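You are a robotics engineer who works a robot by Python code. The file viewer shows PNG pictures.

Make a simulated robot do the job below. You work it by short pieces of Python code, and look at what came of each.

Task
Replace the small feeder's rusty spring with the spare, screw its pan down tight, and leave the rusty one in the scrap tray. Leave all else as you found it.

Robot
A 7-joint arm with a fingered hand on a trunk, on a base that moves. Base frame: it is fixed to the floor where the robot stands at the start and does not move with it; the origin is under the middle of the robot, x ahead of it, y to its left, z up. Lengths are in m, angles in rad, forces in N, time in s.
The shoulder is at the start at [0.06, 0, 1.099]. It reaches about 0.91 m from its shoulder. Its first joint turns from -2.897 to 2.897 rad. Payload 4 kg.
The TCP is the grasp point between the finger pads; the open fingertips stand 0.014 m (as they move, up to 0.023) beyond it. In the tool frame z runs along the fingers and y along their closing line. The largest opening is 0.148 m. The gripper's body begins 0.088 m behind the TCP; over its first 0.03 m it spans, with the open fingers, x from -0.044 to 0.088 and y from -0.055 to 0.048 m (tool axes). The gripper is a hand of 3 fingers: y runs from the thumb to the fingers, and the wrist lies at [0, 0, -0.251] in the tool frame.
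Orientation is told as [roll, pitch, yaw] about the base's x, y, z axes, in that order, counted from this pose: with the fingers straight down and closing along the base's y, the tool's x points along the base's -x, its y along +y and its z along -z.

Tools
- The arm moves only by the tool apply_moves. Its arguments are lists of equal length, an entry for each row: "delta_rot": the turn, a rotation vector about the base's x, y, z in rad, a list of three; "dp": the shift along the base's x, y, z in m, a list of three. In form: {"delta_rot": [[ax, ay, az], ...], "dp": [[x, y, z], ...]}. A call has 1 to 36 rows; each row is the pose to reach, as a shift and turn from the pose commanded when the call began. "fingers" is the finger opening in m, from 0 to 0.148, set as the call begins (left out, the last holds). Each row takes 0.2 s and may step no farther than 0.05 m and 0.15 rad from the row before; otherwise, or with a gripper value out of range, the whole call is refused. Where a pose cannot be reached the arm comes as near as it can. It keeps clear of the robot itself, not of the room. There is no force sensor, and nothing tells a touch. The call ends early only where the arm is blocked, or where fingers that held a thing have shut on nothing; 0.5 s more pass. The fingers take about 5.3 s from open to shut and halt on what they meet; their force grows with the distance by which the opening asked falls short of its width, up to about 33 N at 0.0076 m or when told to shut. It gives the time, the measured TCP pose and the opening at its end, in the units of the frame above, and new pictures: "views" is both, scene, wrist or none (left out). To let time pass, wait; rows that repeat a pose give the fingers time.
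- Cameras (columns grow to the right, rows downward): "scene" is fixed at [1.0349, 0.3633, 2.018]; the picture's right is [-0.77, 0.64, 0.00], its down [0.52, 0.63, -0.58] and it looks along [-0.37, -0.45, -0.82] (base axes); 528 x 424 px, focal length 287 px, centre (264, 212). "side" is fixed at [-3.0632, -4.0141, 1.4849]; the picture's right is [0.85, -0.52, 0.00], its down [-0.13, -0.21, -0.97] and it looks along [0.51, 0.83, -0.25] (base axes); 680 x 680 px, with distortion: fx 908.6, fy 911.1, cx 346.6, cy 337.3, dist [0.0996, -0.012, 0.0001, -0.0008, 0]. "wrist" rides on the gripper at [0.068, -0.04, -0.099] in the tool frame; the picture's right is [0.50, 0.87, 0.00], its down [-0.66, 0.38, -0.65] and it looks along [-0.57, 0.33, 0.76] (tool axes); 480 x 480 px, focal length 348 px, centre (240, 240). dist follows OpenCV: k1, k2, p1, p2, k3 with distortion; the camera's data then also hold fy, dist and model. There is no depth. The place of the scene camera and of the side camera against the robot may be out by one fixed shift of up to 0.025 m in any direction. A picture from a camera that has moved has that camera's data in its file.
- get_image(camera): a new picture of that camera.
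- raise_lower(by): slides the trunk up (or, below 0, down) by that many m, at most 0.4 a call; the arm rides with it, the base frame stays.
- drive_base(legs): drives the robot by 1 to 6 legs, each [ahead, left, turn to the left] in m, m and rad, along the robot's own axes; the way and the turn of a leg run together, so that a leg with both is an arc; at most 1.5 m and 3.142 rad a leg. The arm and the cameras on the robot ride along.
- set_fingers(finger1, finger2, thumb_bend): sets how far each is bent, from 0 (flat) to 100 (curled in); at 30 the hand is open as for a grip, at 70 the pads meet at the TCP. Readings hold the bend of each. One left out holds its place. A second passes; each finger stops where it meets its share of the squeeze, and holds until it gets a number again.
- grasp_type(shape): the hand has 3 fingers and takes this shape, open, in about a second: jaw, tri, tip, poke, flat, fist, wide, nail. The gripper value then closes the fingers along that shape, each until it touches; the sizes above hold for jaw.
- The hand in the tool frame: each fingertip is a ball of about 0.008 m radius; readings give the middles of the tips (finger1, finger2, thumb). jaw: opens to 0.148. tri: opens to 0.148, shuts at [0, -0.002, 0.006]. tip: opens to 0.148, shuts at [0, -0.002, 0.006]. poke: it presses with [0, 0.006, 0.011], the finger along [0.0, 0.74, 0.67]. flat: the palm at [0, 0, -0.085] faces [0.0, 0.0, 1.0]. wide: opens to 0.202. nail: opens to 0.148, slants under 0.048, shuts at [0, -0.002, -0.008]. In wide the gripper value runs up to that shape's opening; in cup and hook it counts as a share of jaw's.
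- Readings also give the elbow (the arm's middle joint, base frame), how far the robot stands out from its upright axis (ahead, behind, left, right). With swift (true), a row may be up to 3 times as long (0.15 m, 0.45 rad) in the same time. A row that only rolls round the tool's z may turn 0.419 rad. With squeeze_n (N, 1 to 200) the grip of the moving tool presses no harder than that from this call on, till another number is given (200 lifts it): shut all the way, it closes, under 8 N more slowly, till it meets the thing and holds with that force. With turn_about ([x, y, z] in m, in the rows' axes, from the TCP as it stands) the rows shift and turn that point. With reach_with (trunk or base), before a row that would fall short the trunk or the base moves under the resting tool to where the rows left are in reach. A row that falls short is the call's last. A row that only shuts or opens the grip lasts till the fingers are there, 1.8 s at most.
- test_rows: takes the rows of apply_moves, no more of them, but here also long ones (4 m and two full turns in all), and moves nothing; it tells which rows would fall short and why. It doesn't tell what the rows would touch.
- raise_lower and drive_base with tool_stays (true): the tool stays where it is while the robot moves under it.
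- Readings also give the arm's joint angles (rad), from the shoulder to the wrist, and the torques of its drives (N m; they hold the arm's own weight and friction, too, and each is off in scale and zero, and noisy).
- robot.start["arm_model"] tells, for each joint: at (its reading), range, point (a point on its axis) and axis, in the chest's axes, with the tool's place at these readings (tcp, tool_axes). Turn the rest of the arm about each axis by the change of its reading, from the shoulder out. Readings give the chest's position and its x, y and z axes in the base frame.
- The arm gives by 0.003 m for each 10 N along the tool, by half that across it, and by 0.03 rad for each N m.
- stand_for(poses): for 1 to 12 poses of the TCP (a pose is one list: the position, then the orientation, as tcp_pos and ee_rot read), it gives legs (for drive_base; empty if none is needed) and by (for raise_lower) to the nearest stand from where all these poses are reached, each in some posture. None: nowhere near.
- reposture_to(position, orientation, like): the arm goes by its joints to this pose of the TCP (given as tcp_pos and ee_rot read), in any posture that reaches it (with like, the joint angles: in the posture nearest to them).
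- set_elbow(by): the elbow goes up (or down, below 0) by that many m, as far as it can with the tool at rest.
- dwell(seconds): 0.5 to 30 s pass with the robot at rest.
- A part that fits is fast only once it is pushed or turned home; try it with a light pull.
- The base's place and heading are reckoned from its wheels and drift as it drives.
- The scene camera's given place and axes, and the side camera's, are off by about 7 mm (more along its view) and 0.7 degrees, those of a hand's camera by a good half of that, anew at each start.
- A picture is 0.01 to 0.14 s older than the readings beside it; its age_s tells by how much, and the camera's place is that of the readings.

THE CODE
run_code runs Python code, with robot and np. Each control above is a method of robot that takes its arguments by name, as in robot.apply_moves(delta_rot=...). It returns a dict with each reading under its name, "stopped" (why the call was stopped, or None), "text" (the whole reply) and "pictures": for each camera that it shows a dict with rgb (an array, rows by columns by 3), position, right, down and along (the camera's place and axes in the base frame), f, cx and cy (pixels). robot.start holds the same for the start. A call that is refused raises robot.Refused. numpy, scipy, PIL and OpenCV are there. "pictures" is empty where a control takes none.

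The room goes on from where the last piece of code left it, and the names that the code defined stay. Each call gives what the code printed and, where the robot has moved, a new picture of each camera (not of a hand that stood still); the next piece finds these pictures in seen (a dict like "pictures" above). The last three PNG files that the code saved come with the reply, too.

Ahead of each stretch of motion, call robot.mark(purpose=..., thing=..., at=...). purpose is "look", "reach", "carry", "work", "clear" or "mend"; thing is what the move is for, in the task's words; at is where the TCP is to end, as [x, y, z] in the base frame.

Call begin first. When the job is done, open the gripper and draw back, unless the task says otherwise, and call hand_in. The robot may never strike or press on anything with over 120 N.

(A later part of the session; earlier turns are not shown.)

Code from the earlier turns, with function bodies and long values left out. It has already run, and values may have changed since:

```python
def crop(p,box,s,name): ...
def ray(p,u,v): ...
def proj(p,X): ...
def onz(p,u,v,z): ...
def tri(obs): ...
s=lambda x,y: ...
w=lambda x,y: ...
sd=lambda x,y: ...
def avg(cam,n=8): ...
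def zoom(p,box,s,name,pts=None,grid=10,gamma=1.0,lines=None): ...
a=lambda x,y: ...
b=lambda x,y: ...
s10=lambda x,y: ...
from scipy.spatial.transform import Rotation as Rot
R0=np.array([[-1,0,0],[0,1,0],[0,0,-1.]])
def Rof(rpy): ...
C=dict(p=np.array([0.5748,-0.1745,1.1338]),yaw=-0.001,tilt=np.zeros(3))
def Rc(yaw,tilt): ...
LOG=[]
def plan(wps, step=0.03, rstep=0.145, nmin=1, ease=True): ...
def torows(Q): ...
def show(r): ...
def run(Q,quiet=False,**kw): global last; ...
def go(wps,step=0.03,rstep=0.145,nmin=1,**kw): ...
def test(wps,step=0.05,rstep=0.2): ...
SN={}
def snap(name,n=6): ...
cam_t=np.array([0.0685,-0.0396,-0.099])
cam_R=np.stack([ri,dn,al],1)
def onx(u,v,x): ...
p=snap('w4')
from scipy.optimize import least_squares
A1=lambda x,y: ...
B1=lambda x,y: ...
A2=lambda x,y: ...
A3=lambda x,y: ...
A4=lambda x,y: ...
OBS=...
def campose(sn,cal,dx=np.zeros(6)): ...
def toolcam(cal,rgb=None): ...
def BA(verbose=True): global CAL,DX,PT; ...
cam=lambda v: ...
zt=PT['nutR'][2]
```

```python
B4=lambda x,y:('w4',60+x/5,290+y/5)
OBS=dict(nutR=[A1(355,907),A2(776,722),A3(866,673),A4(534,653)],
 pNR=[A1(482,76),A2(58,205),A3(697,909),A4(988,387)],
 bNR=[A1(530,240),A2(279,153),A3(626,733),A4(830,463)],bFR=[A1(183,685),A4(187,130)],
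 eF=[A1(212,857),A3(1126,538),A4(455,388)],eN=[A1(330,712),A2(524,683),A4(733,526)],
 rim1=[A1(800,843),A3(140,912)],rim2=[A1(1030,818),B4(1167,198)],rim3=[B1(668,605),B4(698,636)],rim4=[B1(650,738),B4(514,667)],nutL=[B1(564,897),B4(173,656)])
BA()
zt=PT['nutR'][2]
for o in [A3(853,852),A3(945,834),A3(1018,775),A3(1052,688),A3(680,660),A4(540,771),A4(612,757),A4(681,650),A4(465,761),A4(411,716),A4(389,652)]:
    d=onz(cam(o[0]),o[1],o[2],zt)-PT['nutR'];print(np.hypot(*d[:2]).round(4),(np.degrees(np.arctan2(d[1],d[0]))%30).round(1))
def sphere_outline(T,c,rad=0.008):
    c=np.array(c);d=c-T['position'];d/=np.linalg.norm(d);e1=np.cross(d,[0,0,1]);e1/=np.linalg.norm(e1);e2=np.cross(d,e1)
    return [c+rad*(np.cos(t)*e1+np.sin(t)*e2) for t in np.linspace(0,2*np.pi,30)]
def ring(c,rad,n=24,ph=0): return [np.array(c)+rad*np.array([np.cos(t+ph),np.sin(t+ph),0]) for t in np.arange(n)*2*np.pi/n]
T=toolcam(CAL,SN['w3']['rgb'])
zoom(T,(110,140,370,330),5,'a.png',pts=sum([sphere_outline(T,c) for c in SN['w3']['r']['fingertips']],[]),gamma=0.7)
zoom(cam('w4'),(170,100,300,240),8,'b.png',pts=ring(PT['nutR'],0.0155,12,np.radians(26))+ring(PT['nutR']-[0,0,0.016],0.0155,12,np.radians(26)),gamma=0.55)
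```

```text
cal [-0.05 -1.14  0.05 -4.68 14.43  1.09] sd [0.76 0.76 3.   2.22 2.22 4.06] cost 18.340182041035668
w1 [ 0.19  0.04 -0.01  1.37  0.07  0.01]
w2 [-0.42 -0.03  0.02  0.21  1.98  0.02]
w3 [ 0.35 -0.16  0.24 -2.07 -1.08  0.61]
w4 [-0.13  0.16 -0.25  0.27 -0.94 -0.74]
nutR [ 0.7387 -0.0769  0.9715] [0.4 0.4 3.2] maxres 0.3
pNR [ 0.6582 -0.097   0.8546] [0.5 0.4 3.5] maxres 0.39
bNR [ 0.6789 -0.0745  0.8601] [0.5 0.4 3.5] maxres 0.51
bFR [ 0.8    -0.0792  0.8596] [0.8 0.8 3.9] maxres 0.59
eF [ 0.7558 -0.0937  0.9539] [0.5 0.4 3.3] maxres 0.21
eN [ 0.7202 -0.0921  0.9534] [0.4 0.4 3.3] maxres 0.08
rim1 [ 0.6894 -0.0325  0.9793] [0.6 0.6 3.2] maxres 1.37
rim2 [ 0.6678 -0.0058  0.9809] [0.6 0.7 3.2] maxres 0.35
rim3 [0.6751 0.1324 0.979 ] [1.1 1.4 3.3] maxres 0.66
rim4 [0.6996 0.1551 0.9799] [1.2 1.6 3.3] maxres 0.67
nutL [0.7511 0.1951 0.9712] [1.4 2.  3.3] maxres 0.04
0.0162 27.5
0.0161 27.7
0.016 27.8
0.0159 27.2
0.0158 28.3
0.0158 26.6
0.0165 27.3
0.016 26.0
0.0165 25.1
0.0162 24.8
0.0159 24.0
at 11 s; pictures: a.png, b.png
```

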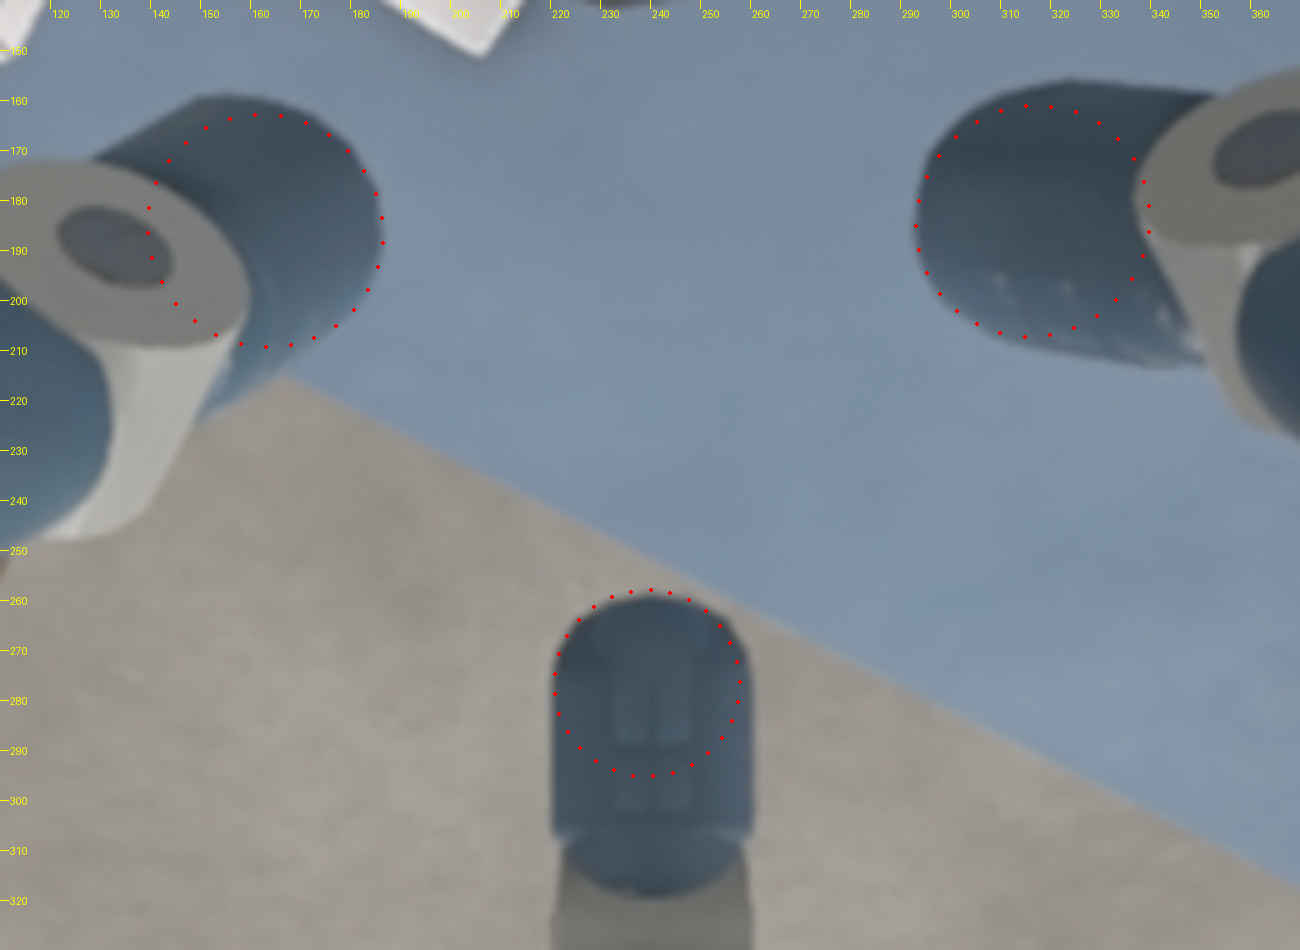

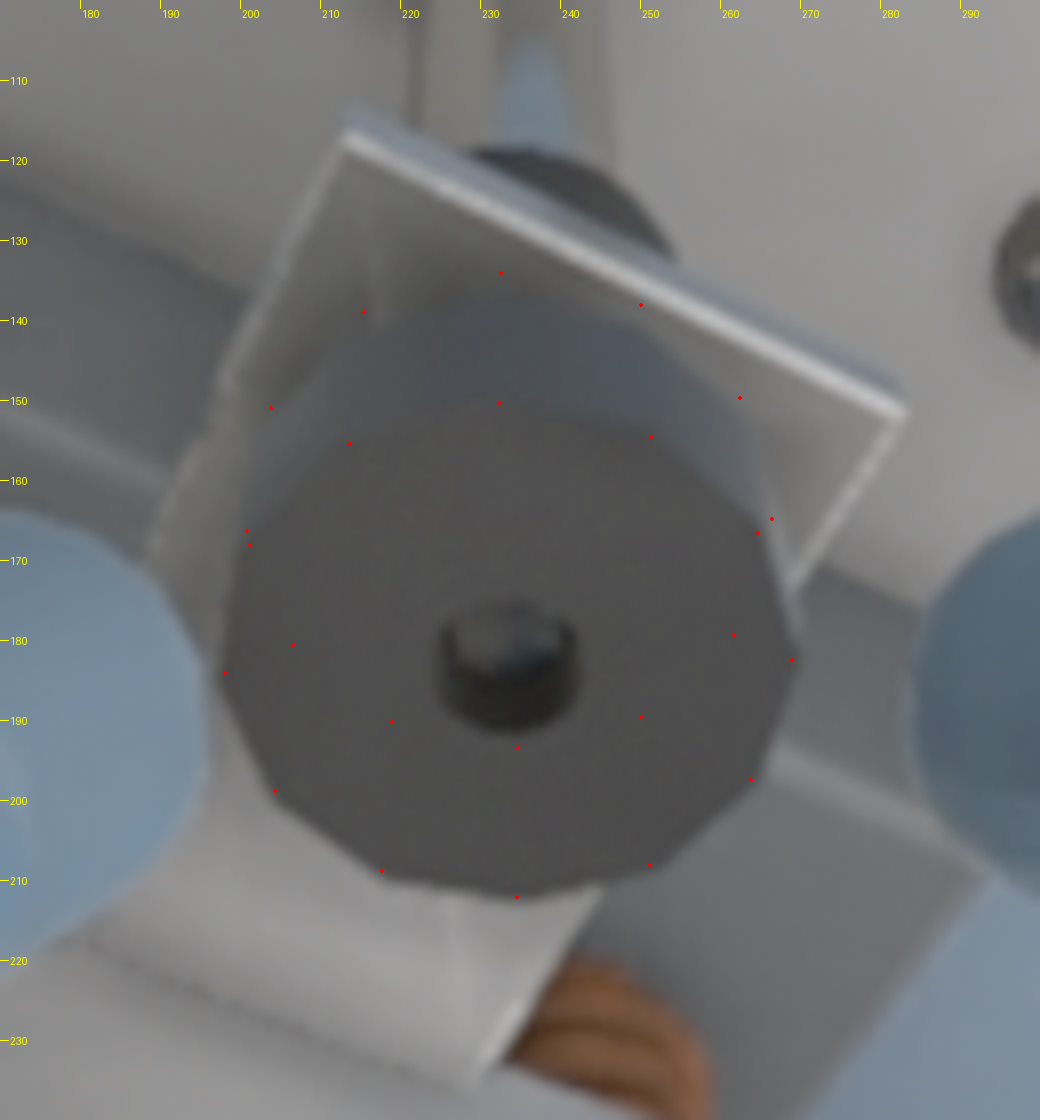

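```python
NR=np.array([0.7387,-0.0769,0.971])
go([(NR+[0,0,0.015],-5.035),(NR,-5.035)],step=0.012,fingers=0.036)
def hold(n=1,**kw):
    return run(np.tile(np.r_[C['p'],C['yaw'],C['tilt']],(n,1)),**kw)
hold(1,fingers=0.0,squeeze_n=25)
p=snap('g1')
zoom(cam('g1'),(120,120,360,320),5,'a.png',pts=ring(PT['nutR'],0.016,12,np.radians(26.5))+[PT[k] for k in PT],gamma=0.6)
```

```text
t 12.3 stop None | tcp [0.7374, -0.078, 0.9788] err mm [-1.3 -1.1  7.8] rot [0.01, -0.021, 1.251] rerr [0.023 0.003 0.003] open 0.0357
   q [-0.503, 0.419, -0.983, 2.023, 0.459, 0.941, 2.737] tau [-0.87, -3.54, -1.06, 0.92, -0.33, -0.75, 0.07] chest [0.3071, 0.0385, 1.0976]
   tips [[0.0223, 0.0129, 0.0057], [-0.0216, 0.0127, 0.0054], [0.0, -0.0256, 0.0054]] [60.0, 61.0, 61.0]
t 13.6 stop None | tcp [0.7386, -0.0781, 0.9768] err mm [-0.1 -1.2  5.8] rot [0.004, -0.023, 1.251] rerr [ 0.023 -0.003  0.003] open 0.0279
   q [-0.501, 0.421, -0.981, 2.028, 0.461, 0.932, 2.733] tau [-0.15, -5.19, -0.92, -0.47, -0.25, 0.02, 0.04] chest [0.3074, 0.0384, 1.0972]
   tips [[0.0168, 0.0099, 0.0046], [-0.0173, 0.0108, 0.0048], [-0.0004, -0.0202, 0.0056]] [64.0, 64.0, 63.0]
at 14 s; pictures: scene, wrist, side, a.png
```

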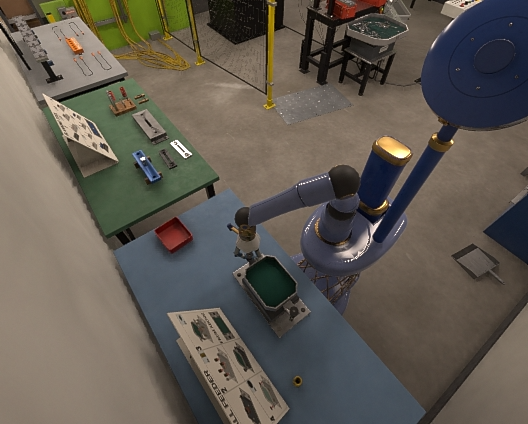

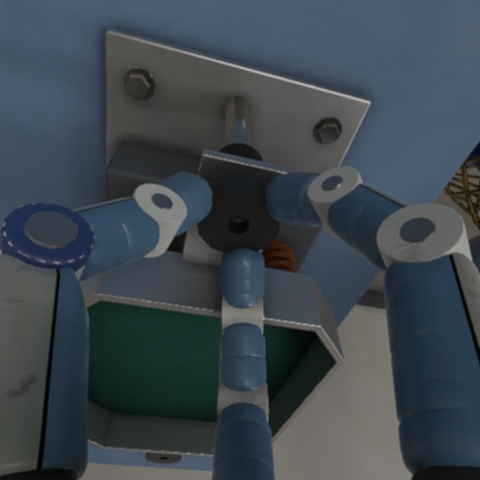

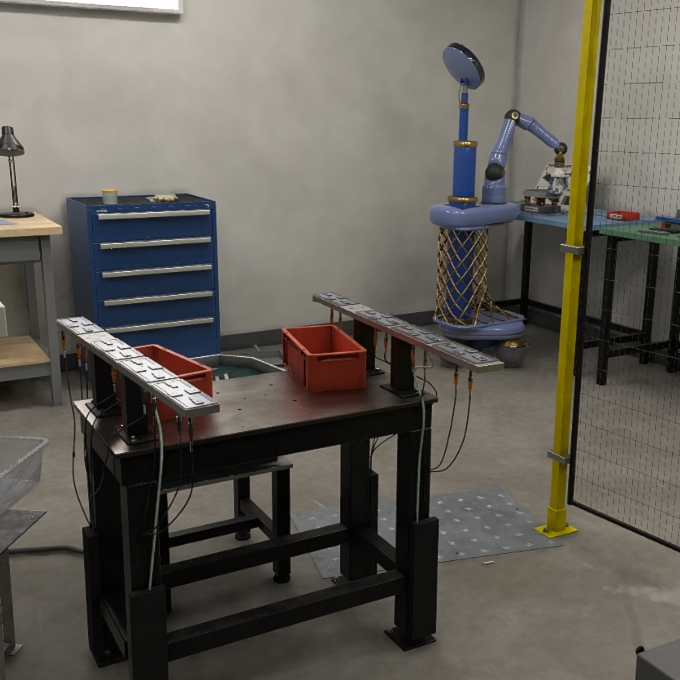

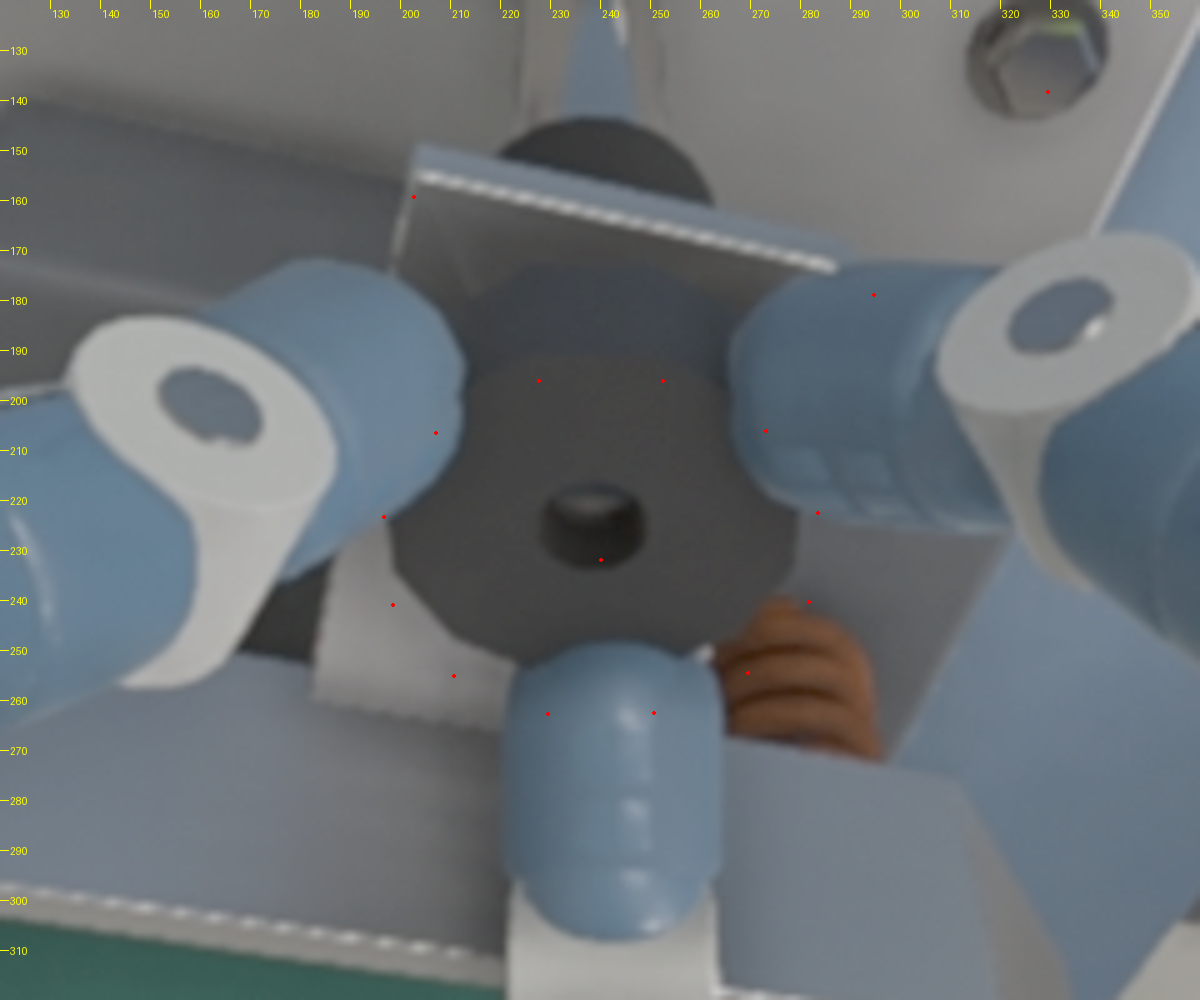

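```python
AM=robot.start['arm_model']
def fk(q,chest):
    pts=np.array(AM['point'],float);ax=np.array(AM['axis'],float);ax/=np.linalg.norm(ax,axis=1)[:,None];t=np.array(AM['tcp']);Rt=np.array(AM['tool_axes']).T
    for i in range(7):
        R=Rot.from_rotvec(ax[i]*(q[i]-AM['at'][i])).as_matrix();o=pts[i].copy()
        pts[i+1:]=(pts[i+1:]-o)@R.T+o;ax[i+1:]=ax[i+1:]@R.T;t=R@(t-o)+o;Rt=R@Rt
    J=np.r_[np.cross(ax,t-pts).T,ax.T]
    return t+chest,Rt,J,pts+chest,ax
for c,r_ in LOG:
    t,Rt,J,pts,ax=fk(r_['joint angles'],np.array(r_['chest position']))
    print(((t-c['p'])*1e3).round(1),(Rot.from_matrix(Rt@R0)*Rc(c['yaw'],c['tilt']).inv()).as_rotvec().round(3),r_['chest axes'][2])
base=np.array(LOG[2][1]['joint torques'])+[0,-0.5,-0.5,0.2,0,0,0]
for c,r_ in LOG[-2:]:
    t,Rt,J,pts,ax=fk(r_['joint angles'],np.array(r_['chest position']))
    Wt=np.diag(1/np.array([.5,.5,.5,.4,.1,.1,.05]))
    print(np.linalg.lstsq(Wt@J.T,-Wt@(np.array(r_['joint torques'])-base),rcond=None)[0].round(2))
print(ax.round(2))
G=lambda x,y:(120+x/5,120+y/5)
def pnp(v,obs):
    f=lambda d:np.concatenate([proj(campose(SN[v],CAL,d),PT[k])-uv for k,uv in obs.items()])
    sol=least_squares(f,np.zeros(6),x_scale=1e-3);DX[v]=sol.x;print(v,(sol.x*1e3).round(1),sol.fun.round(1))
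pnp('g1',dict(nutR=G(594,526),eF=G(413,176),bNR=G(1045,72),bFR=(138,85),pNR=(370.5,102),nutL=(163,457),rim2=(344.5,360)))
T=toolcam(CAL,SN['g1']['rgb'])
zoom(T,(160,160,320,340),7,'a.png',pts=sum([sphere_outline(T,c) for c in SN['g1']['r']['fingertips']],[]),gamma=0.6)
zoom(cam('g1'),(90,20,390,480),3,'b.png',pts=[PT[k] for k in PT],gamma=0.6,grid=20)
crop(avg('side',8),(510,150,590,220),12,'c.png')
```

```text
[ 0.2 -0.5  0.6] [ 0.003 -0.    -0.004] [0.0001, -0.0001, 1.0]
[-0.2  0.1  0.6] [-0.001  0.    -0.002] [-0.0002, 0.0, 1.0]
[ 0.5  0.9 -0.2] [ 0.     0.001 -0.   ] [0.0, 0.0, 1.0]
[-0.3 -0.5  7.1] [0.023 0.001 0.002] [-0.0009, 0.0, 1.0]
[-0.4 -1.4  4.6] [ 0.02  -0.     0.003] [-0.0005, -0.0001, 1.0]
[ 5.02 -4.32 19.76  1.7   1.43  0.1 ]
[ 2.77 -2.77 13.56  0.73  0.38  0.05]
[[ 0.    0.   -1.  ]
 [-0.48  0.88  0.  ]
 [ 0.36  0.2   0.91]
 [ 0.4   0.85 -0.34]
 [ 0.6  -0.52 -0.61]
 [ 0.67  0.75  0.02]
 [ 0.    0.02 -1.  ]]
g1 [-0.2 -1.8  6.3 24.7 -2.5  5.2] [-0.2 -0.3  0.7 -0.5 -0.9 -1.1 -0.3  1.1  0.4  0.3 -0.  -0.6 -0.1  1.1]
at 14 s; pictures: a.png, b.png, c.png
```

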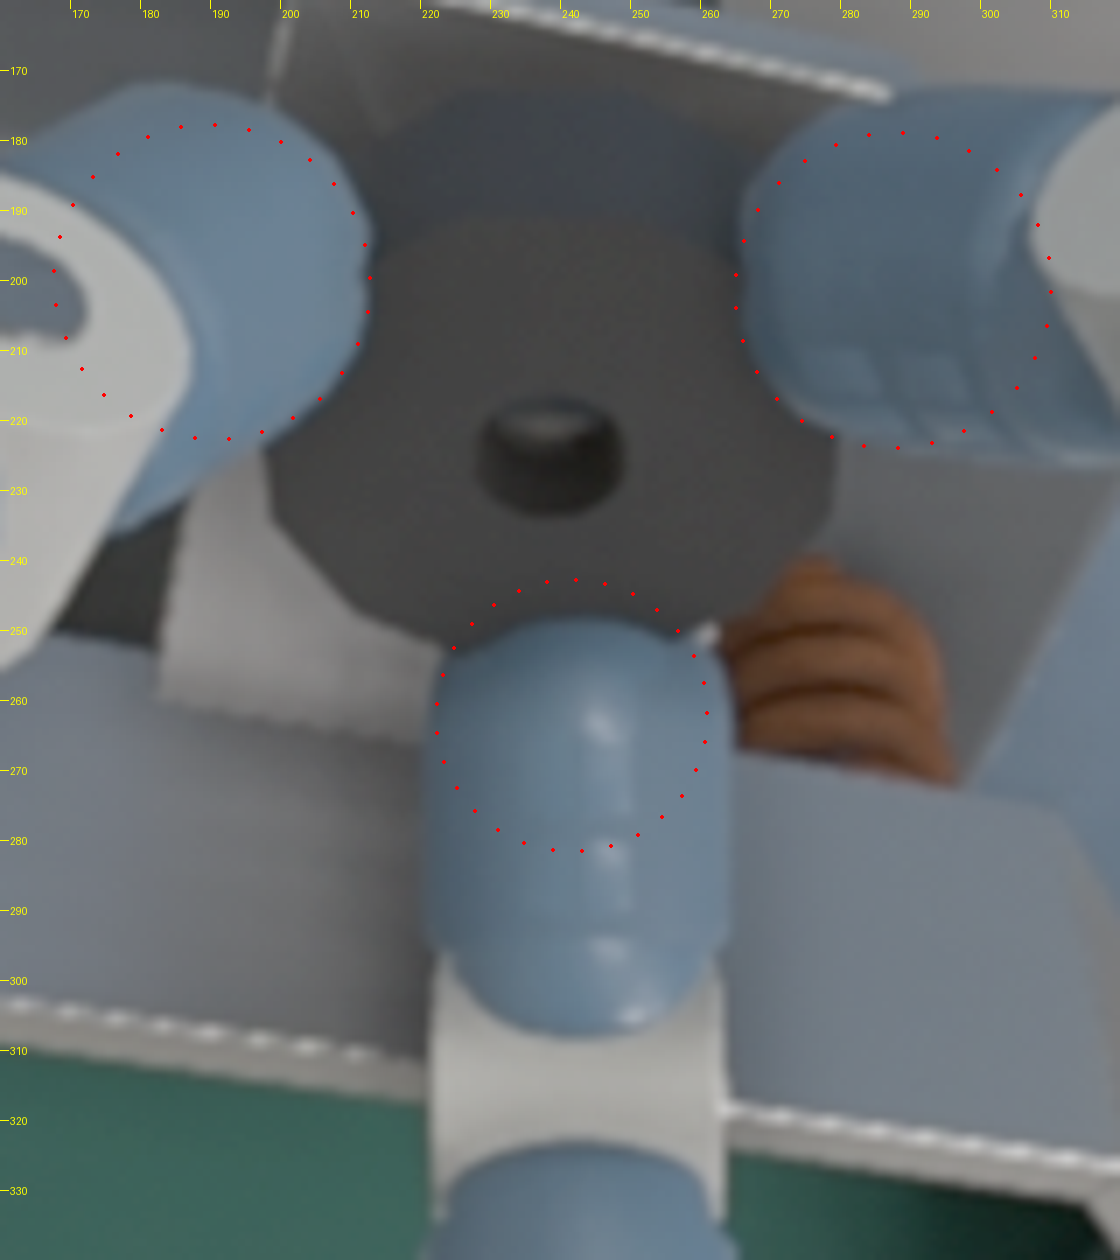

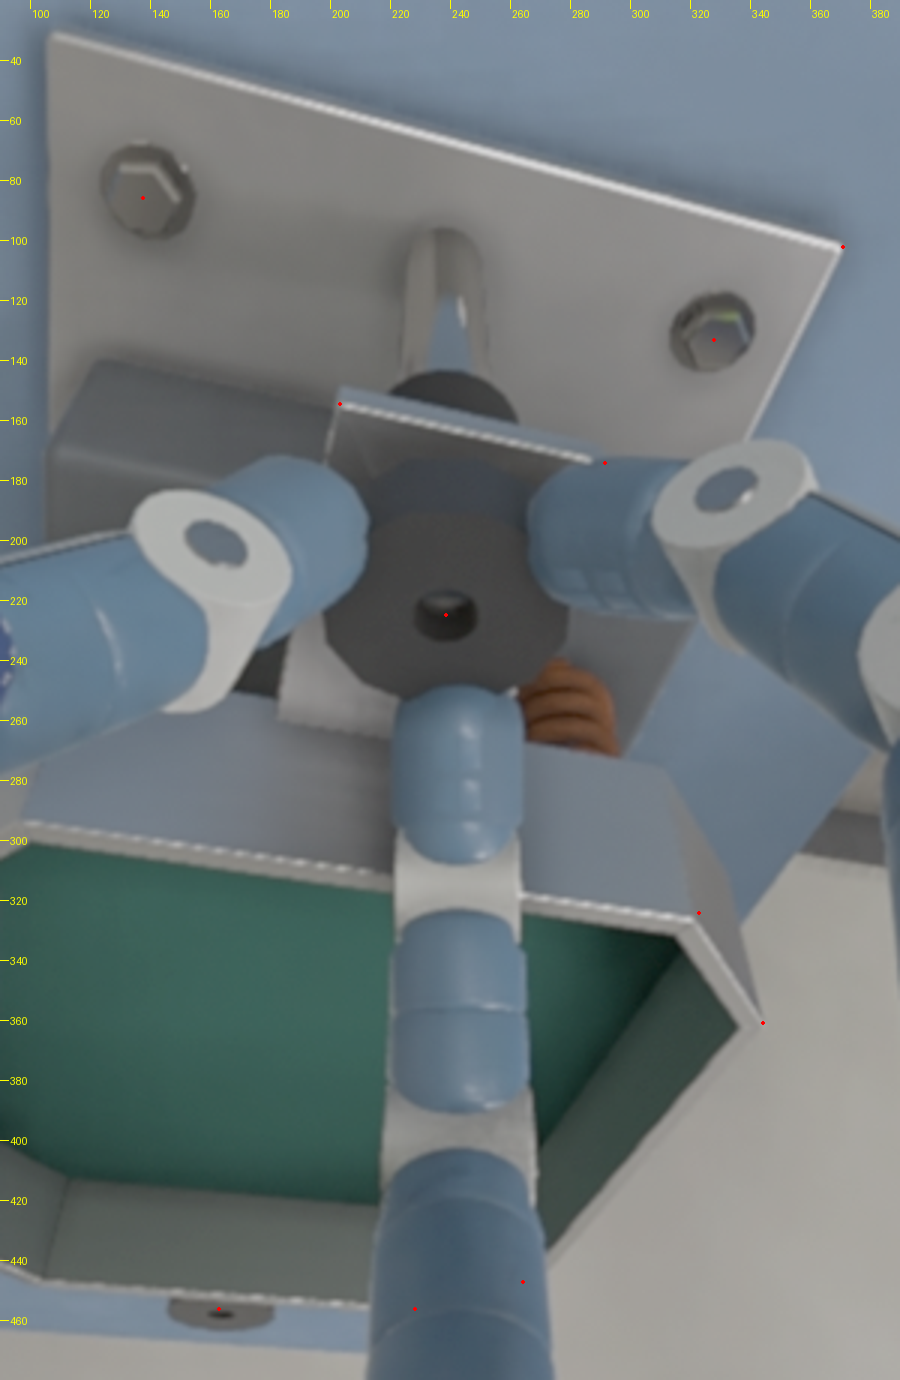

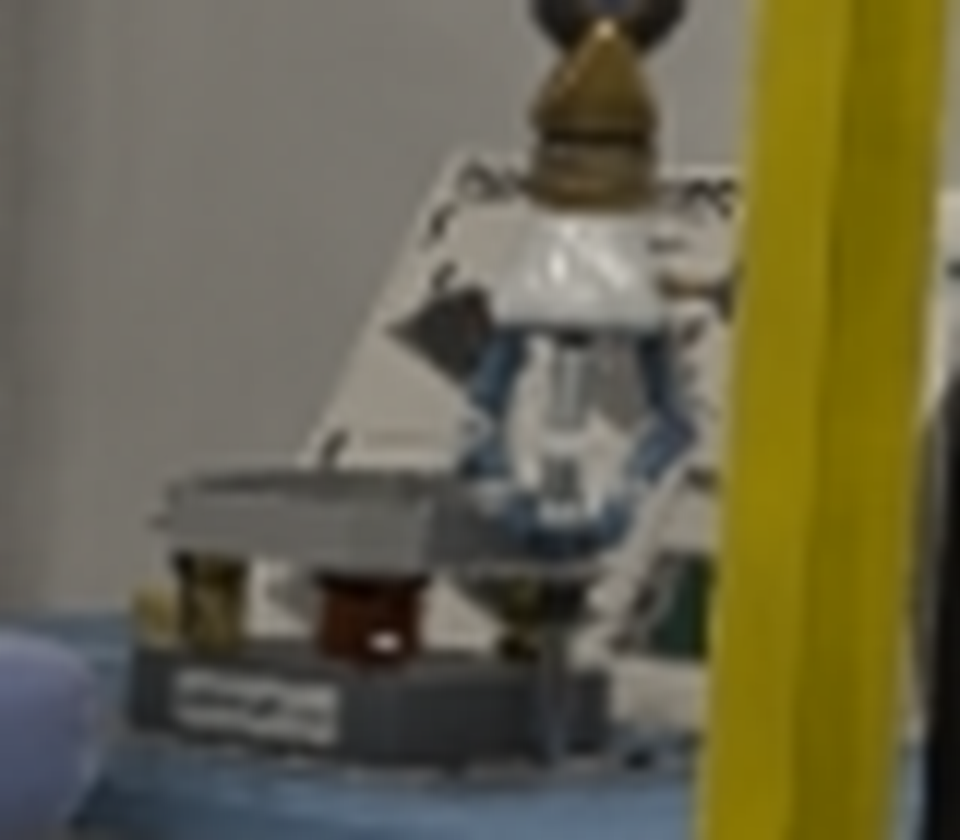

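```python
T=toolcam(CAL,SN['g1']['rgb'])
print('g1',onx(162,201,0.0085),onx(52,228,0.0095))
print('w4',onx(142.5,193,0.0085),onx(27,226,0.0095))
print('w2',onx(134,189.5,0.0085),onx(22,225,0.0095))
def totool(v,X):
    c=SN[v]['C'];dx=DX.get(v,np.zeros(6));Rt=(Rot.from_rotvec(dx[3:])*Rc(c['yaw'],c['tilt'])).as_matrix()@R0
    return Rt.T@(np.array(X)-c['p']-dx[:3])
X=onz(cam('g1'),242,315,0.980);t=totool('g1',X);print(X,t,np.hypot(*t[:2]),totool('g1',PT['nutR']))
zoom(T,(0,150,240,300),6,'a.png',gamma=0.7)
zoom(T,(250,150,480,300),6,'b.png',gamma=0.7)
print(LOG[-2][1]['text']);print(LOG[-1][1]['text'])
```

```text
g1 [ 0.0085 -0.0312 -0.0144] [ 0.0095 -0.0518 -0.0409]
w4 [ 0.0085 -0.0371 -0.0146] [ 0.0095 -0.0559 -0.0428]
w2 [ 0.0085 -0.0395 -0.0147] [ 0.0095 -0.0568 -0.043 ]
[ 0.72808355 -0.03291858  0.98      ] [-0.04032851  0.02420403 -0.00160073] 0.04703428087677241 [-0.00168664  0.00040185  0.00580678]
t: 12.3
tcp_pos: [0.7374, -0.078, 0.9788]
ee_rot: [0.01, -0.021, 1.251]
opening: 0.0357
shape: jaw
bend: [60.0, 61.0, 61.0]
fingertips: [[0.0223, 0.0129, 0.0057], [-0.0216, 0.0127, 0.0054], [0.0, -0.0256, 0.0054]]
joint angles: [-0.503, 0.419, -0.983, 2.023, 0.459, 0.941, 2.737]
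joint torques: [-0.87, -3.54, -1.06, 0.92, -0.33, -0.75, 0.07]
elbow: [0.5179, 0.0858, 1.4008]
joints allow a turn about the tool's z of: [0.873, -6.283]
trunk travel left (down, up): [-0.534, 0.056]
robot x, y, heading: [0.3068, 0.0367, -0.001]
stands out: [0.498, 0.32, 0.328, 0.283]
chest position: [0.3071, 0.0385, 1.0976]
chest axes: [[1.0, -0.0009, 0.0009], [0.0009, 1.0, 0.0], [-0.0009, 0.0, 1.0]]
t: 13.6
tcp_pos: [0.7386, -0.0781, 0.9768]
ee_rot: [0.004, -0.023, 1.251]
opening: 0.0279
shape: jaw
bend: [64.0, 64.0, 63.0]
fingertips: [[0.0168, 0.0099, 0.0046], [-0.0173, 0.0108, 0.0048], [-0.0004, -0.0202, 0.0056]]
joint angles: [-0.501, 0.421, -0.981, 2.028, 0.461, 0.932, 2.733]
joint torques: [-0.15, -5.19, -0.92, -0.47, -0.25, 0.02, 0.04]
elbow: [0.5222, 0.0858, 1.3994]
joints allow a turn about the tool's z of: [0.873, -6.283]
trunk travel left (down, up): [-0.534, 0.056]
robot x, y, heading: [0.3069, 0.0367, 0.001]
stands out: [0.495, 0.32, 0.328, 0.283]
chest position: [0.3074, 0.0384, 1.0972]
chest axes: [[1.0, -0.0008, 0.0005], [0.0008, 1.0, 0.0001], [-0.0005, -0.0001, 1.0]]
at 14 s; pictures: a.png, b.png
```

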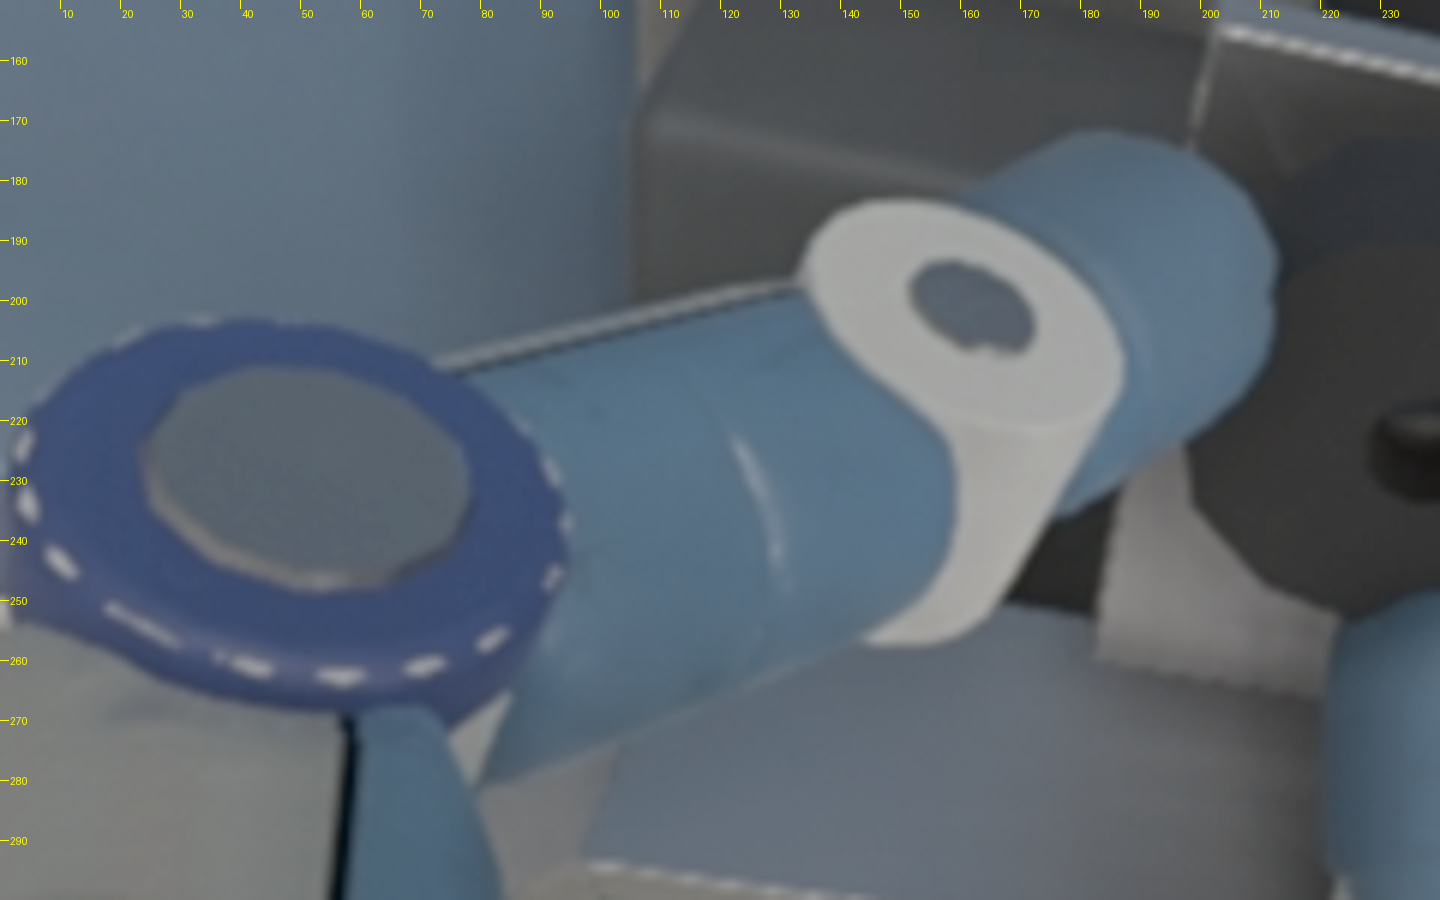

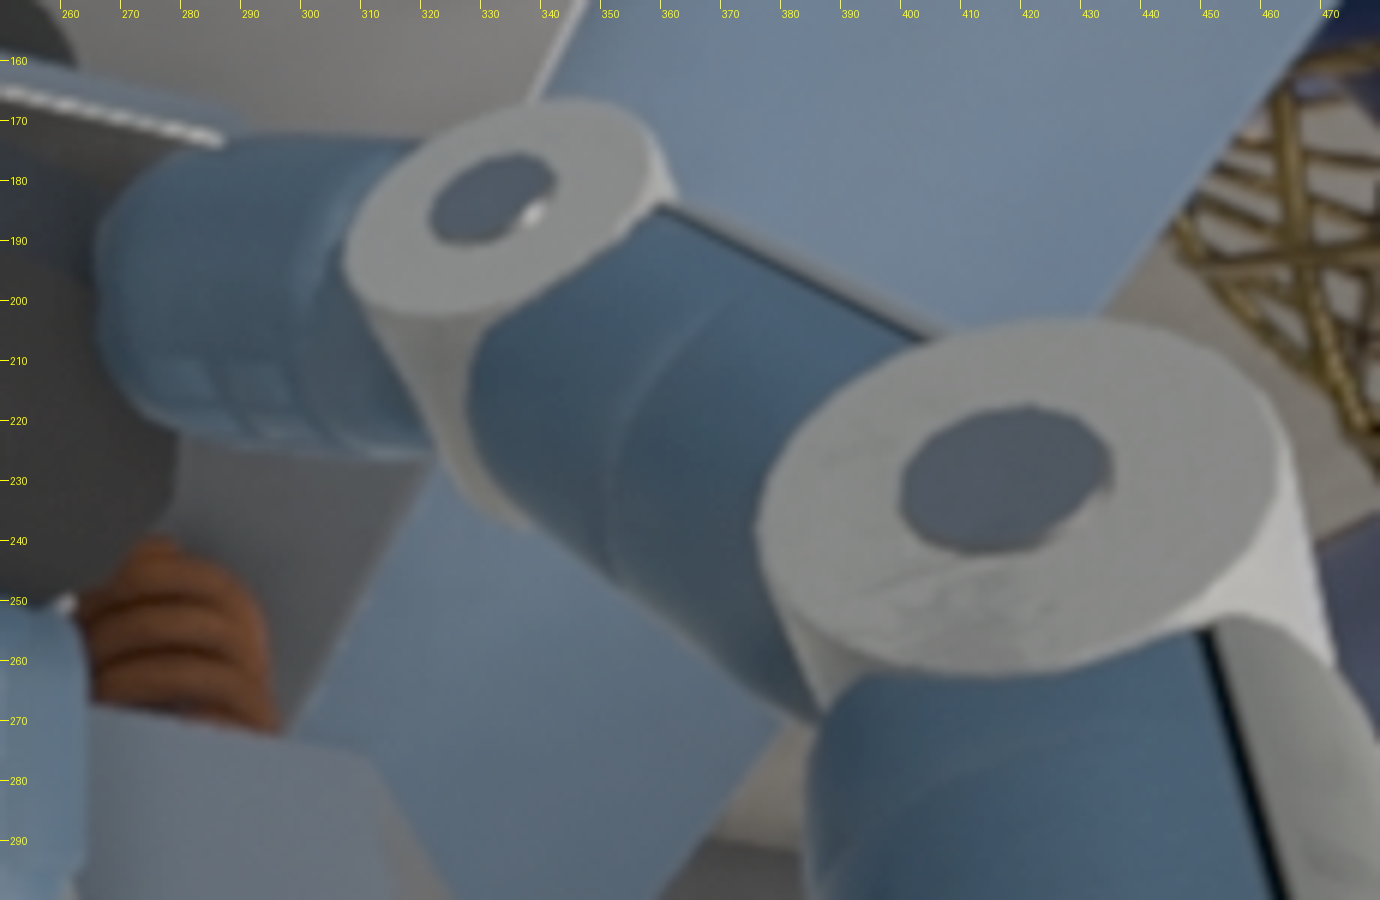

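```python
def show(r):
    t,Rt,J,pts,ax=fk(r['joint angles'],np.array(r['chest position']))
    print('t',r['t'],'stop',r['stopped'],'| cmd',C['p'].round(4),round(C['yaw'],3),'err mm',((np.array(r['tcp_pos'])-C['p'])*1e3).round(1),'fk',((t-C['p'])*1e3).round(1),'rerr',(Rot.from_matrix(Rt@R0)*Rc(C['yaw'],C['tilt']).inv()).as_rotvec().round(3),'open',r['opening'])
    print('   q',r['joint angles'],'tau',r['joint torques'],'chest z',r['chest position'][2])
    f=np.array(r['fingertips']);print('   tips r',np.hypot(f[:,0],f[:,1]).round(4),'z',f[:,2],r.get("joints allow a turn about the tool's z of"))
robot.mark(purpose="work",thing="small feeder's right thumb nut",at=[0.7387,-0.0769,0.977])
go([(NR+[0,0,0.0045],-4.9),(NR+[0,0,0.006],-5.035+2.094)])
p=snap('g2')
zoom(cam('g2'),(120,120,360,320),5,'a.png',pts=ring(PT['nutR'],0.016,12,np.radians(26.5))+[PT[k] for k in PT],gamma=0.6)
```

```text
t 17.1 stop None | cmd [ 0.7387 -0.0769  0.977 ] -2.941 err mm [1.2 0.2 0. ] fk [ 0.8 -0.9  1.5] rerr [-0.003 -0.002 -0.   ] open 0.027
   q [-0.166, 0.295, -0.536, 2.033, 0.195, 0.86, 0.892] tau [0.1, -9.45, -1.55, -3.87, 0.09, 0.52, 0.03] chest z 1.0992
   tips r [0.0204 0.0211 0.0192] z [0.0052 0.0039 0.0054] [2.967, -4.189]
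at 17 s; pictures: scene, wrist, side, a.png
```

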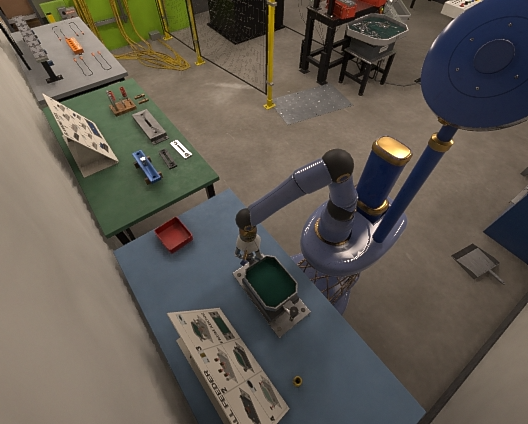

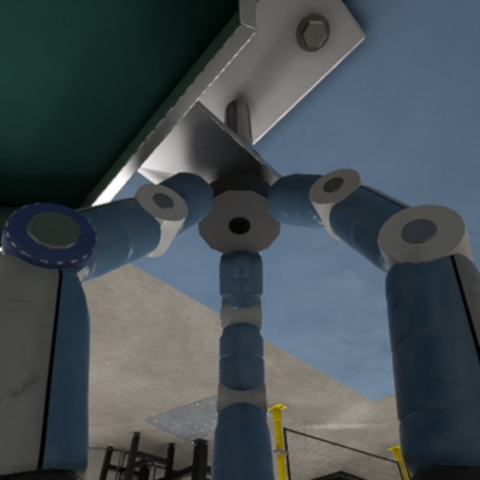

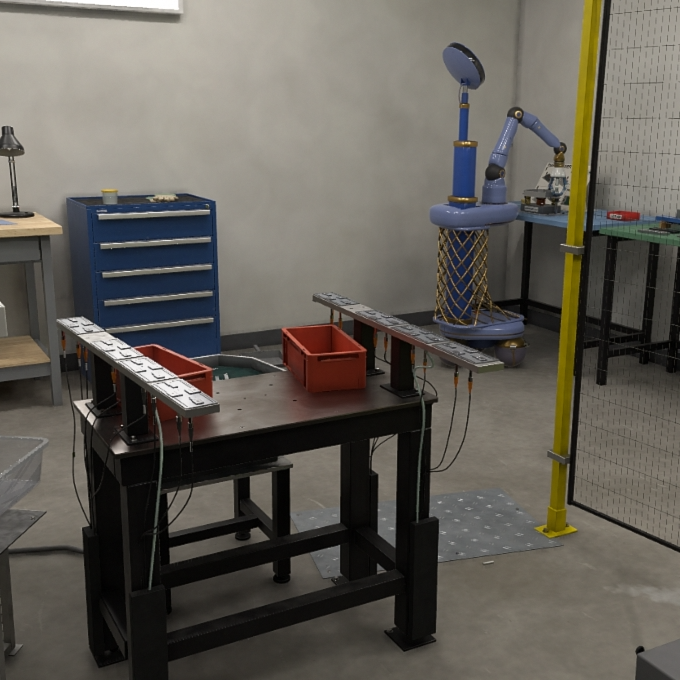

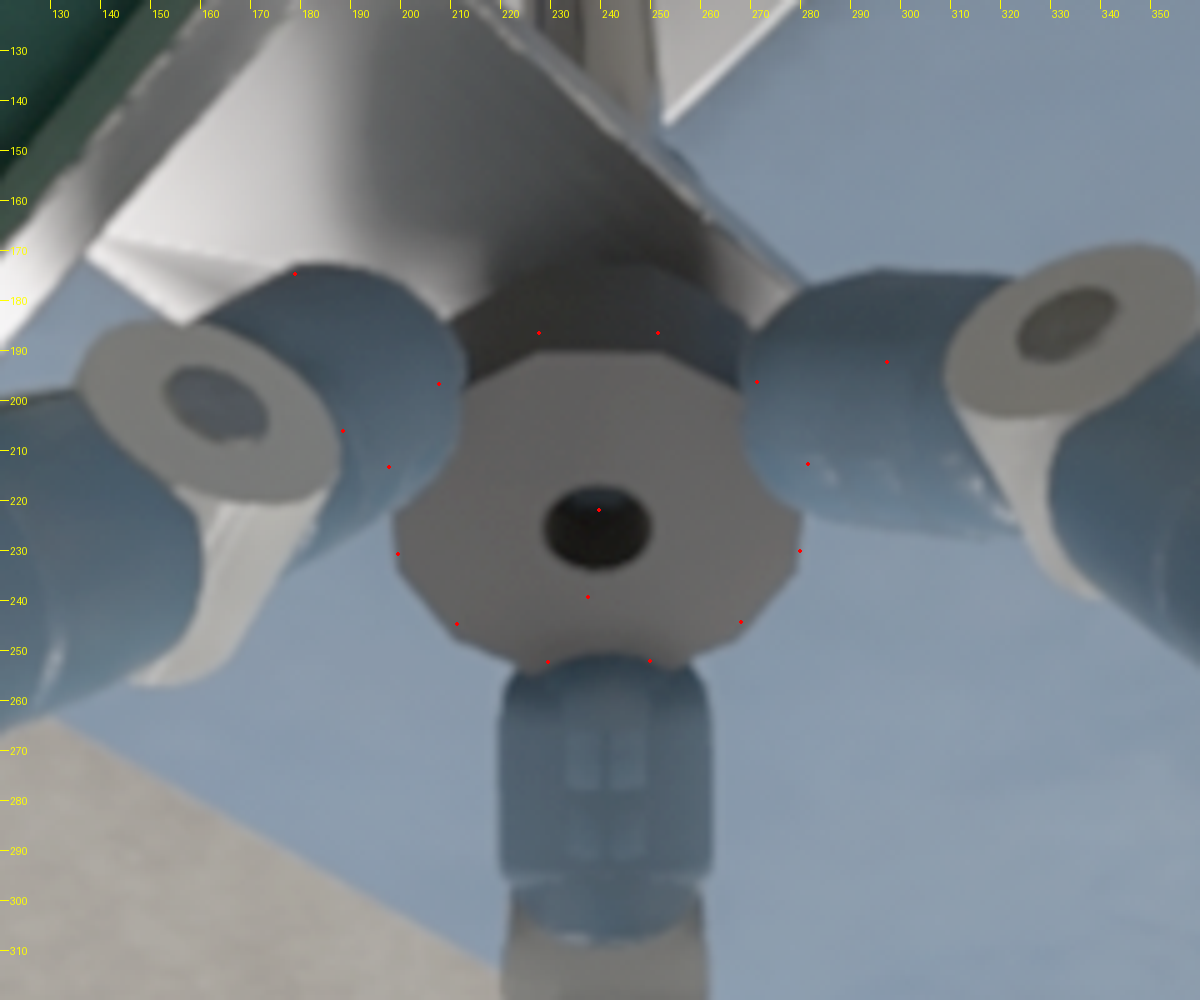

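```python
zoom(cam('g2'),(220,205,260,245),12,'b.png',gamma=0.4)
robot.mark(purpose="work",thing="small feeder's right thumb nut",at=[0.7387,-0.0769,0.98])
try:
    go([(NR+[0,0,0.0085],-5.035+6.0)],rstep=0.3)
except robot.Refused as e:
    print(e);go([(NR+[0,0,0.0085],-5.035+6.0)])
p=snap('g3')
zoom(cam('g3'),(90,20,390,480),3,'a.png',pts=ring(PT['nutR'],0.016,12,np.radians(26.5))+[PT[k] for k in PT],gamma=0.6,grid=20)
zoom(cam('g3'),(120,120,360,320),5,'b.png',gamma=0.6)
```

```text
t 20.5 stop None | cmd [ 0.7387 -0.0769  0.9795] 0.965 err mm [-0.8 -1.4 -1.1] fk [-0.4 -1.1  0.6] rerr [ 0.014 -0.003 -0.   ] open 0.027
   q [0.433, 0.258, 0.138, 2.032, -0.028, 0.855, -2.817] tau [-0.23, -10.97, 0.52, -3.9, -0.28, 0.34, -0.15] chest z 1.0992
   tips r [0.0204 0.0206 0.0192] z [0.0052 0.005  0.0054] [6.283, -0.175]
at 21 s; pictures: scene, wrist, side, a.png, b.png
```

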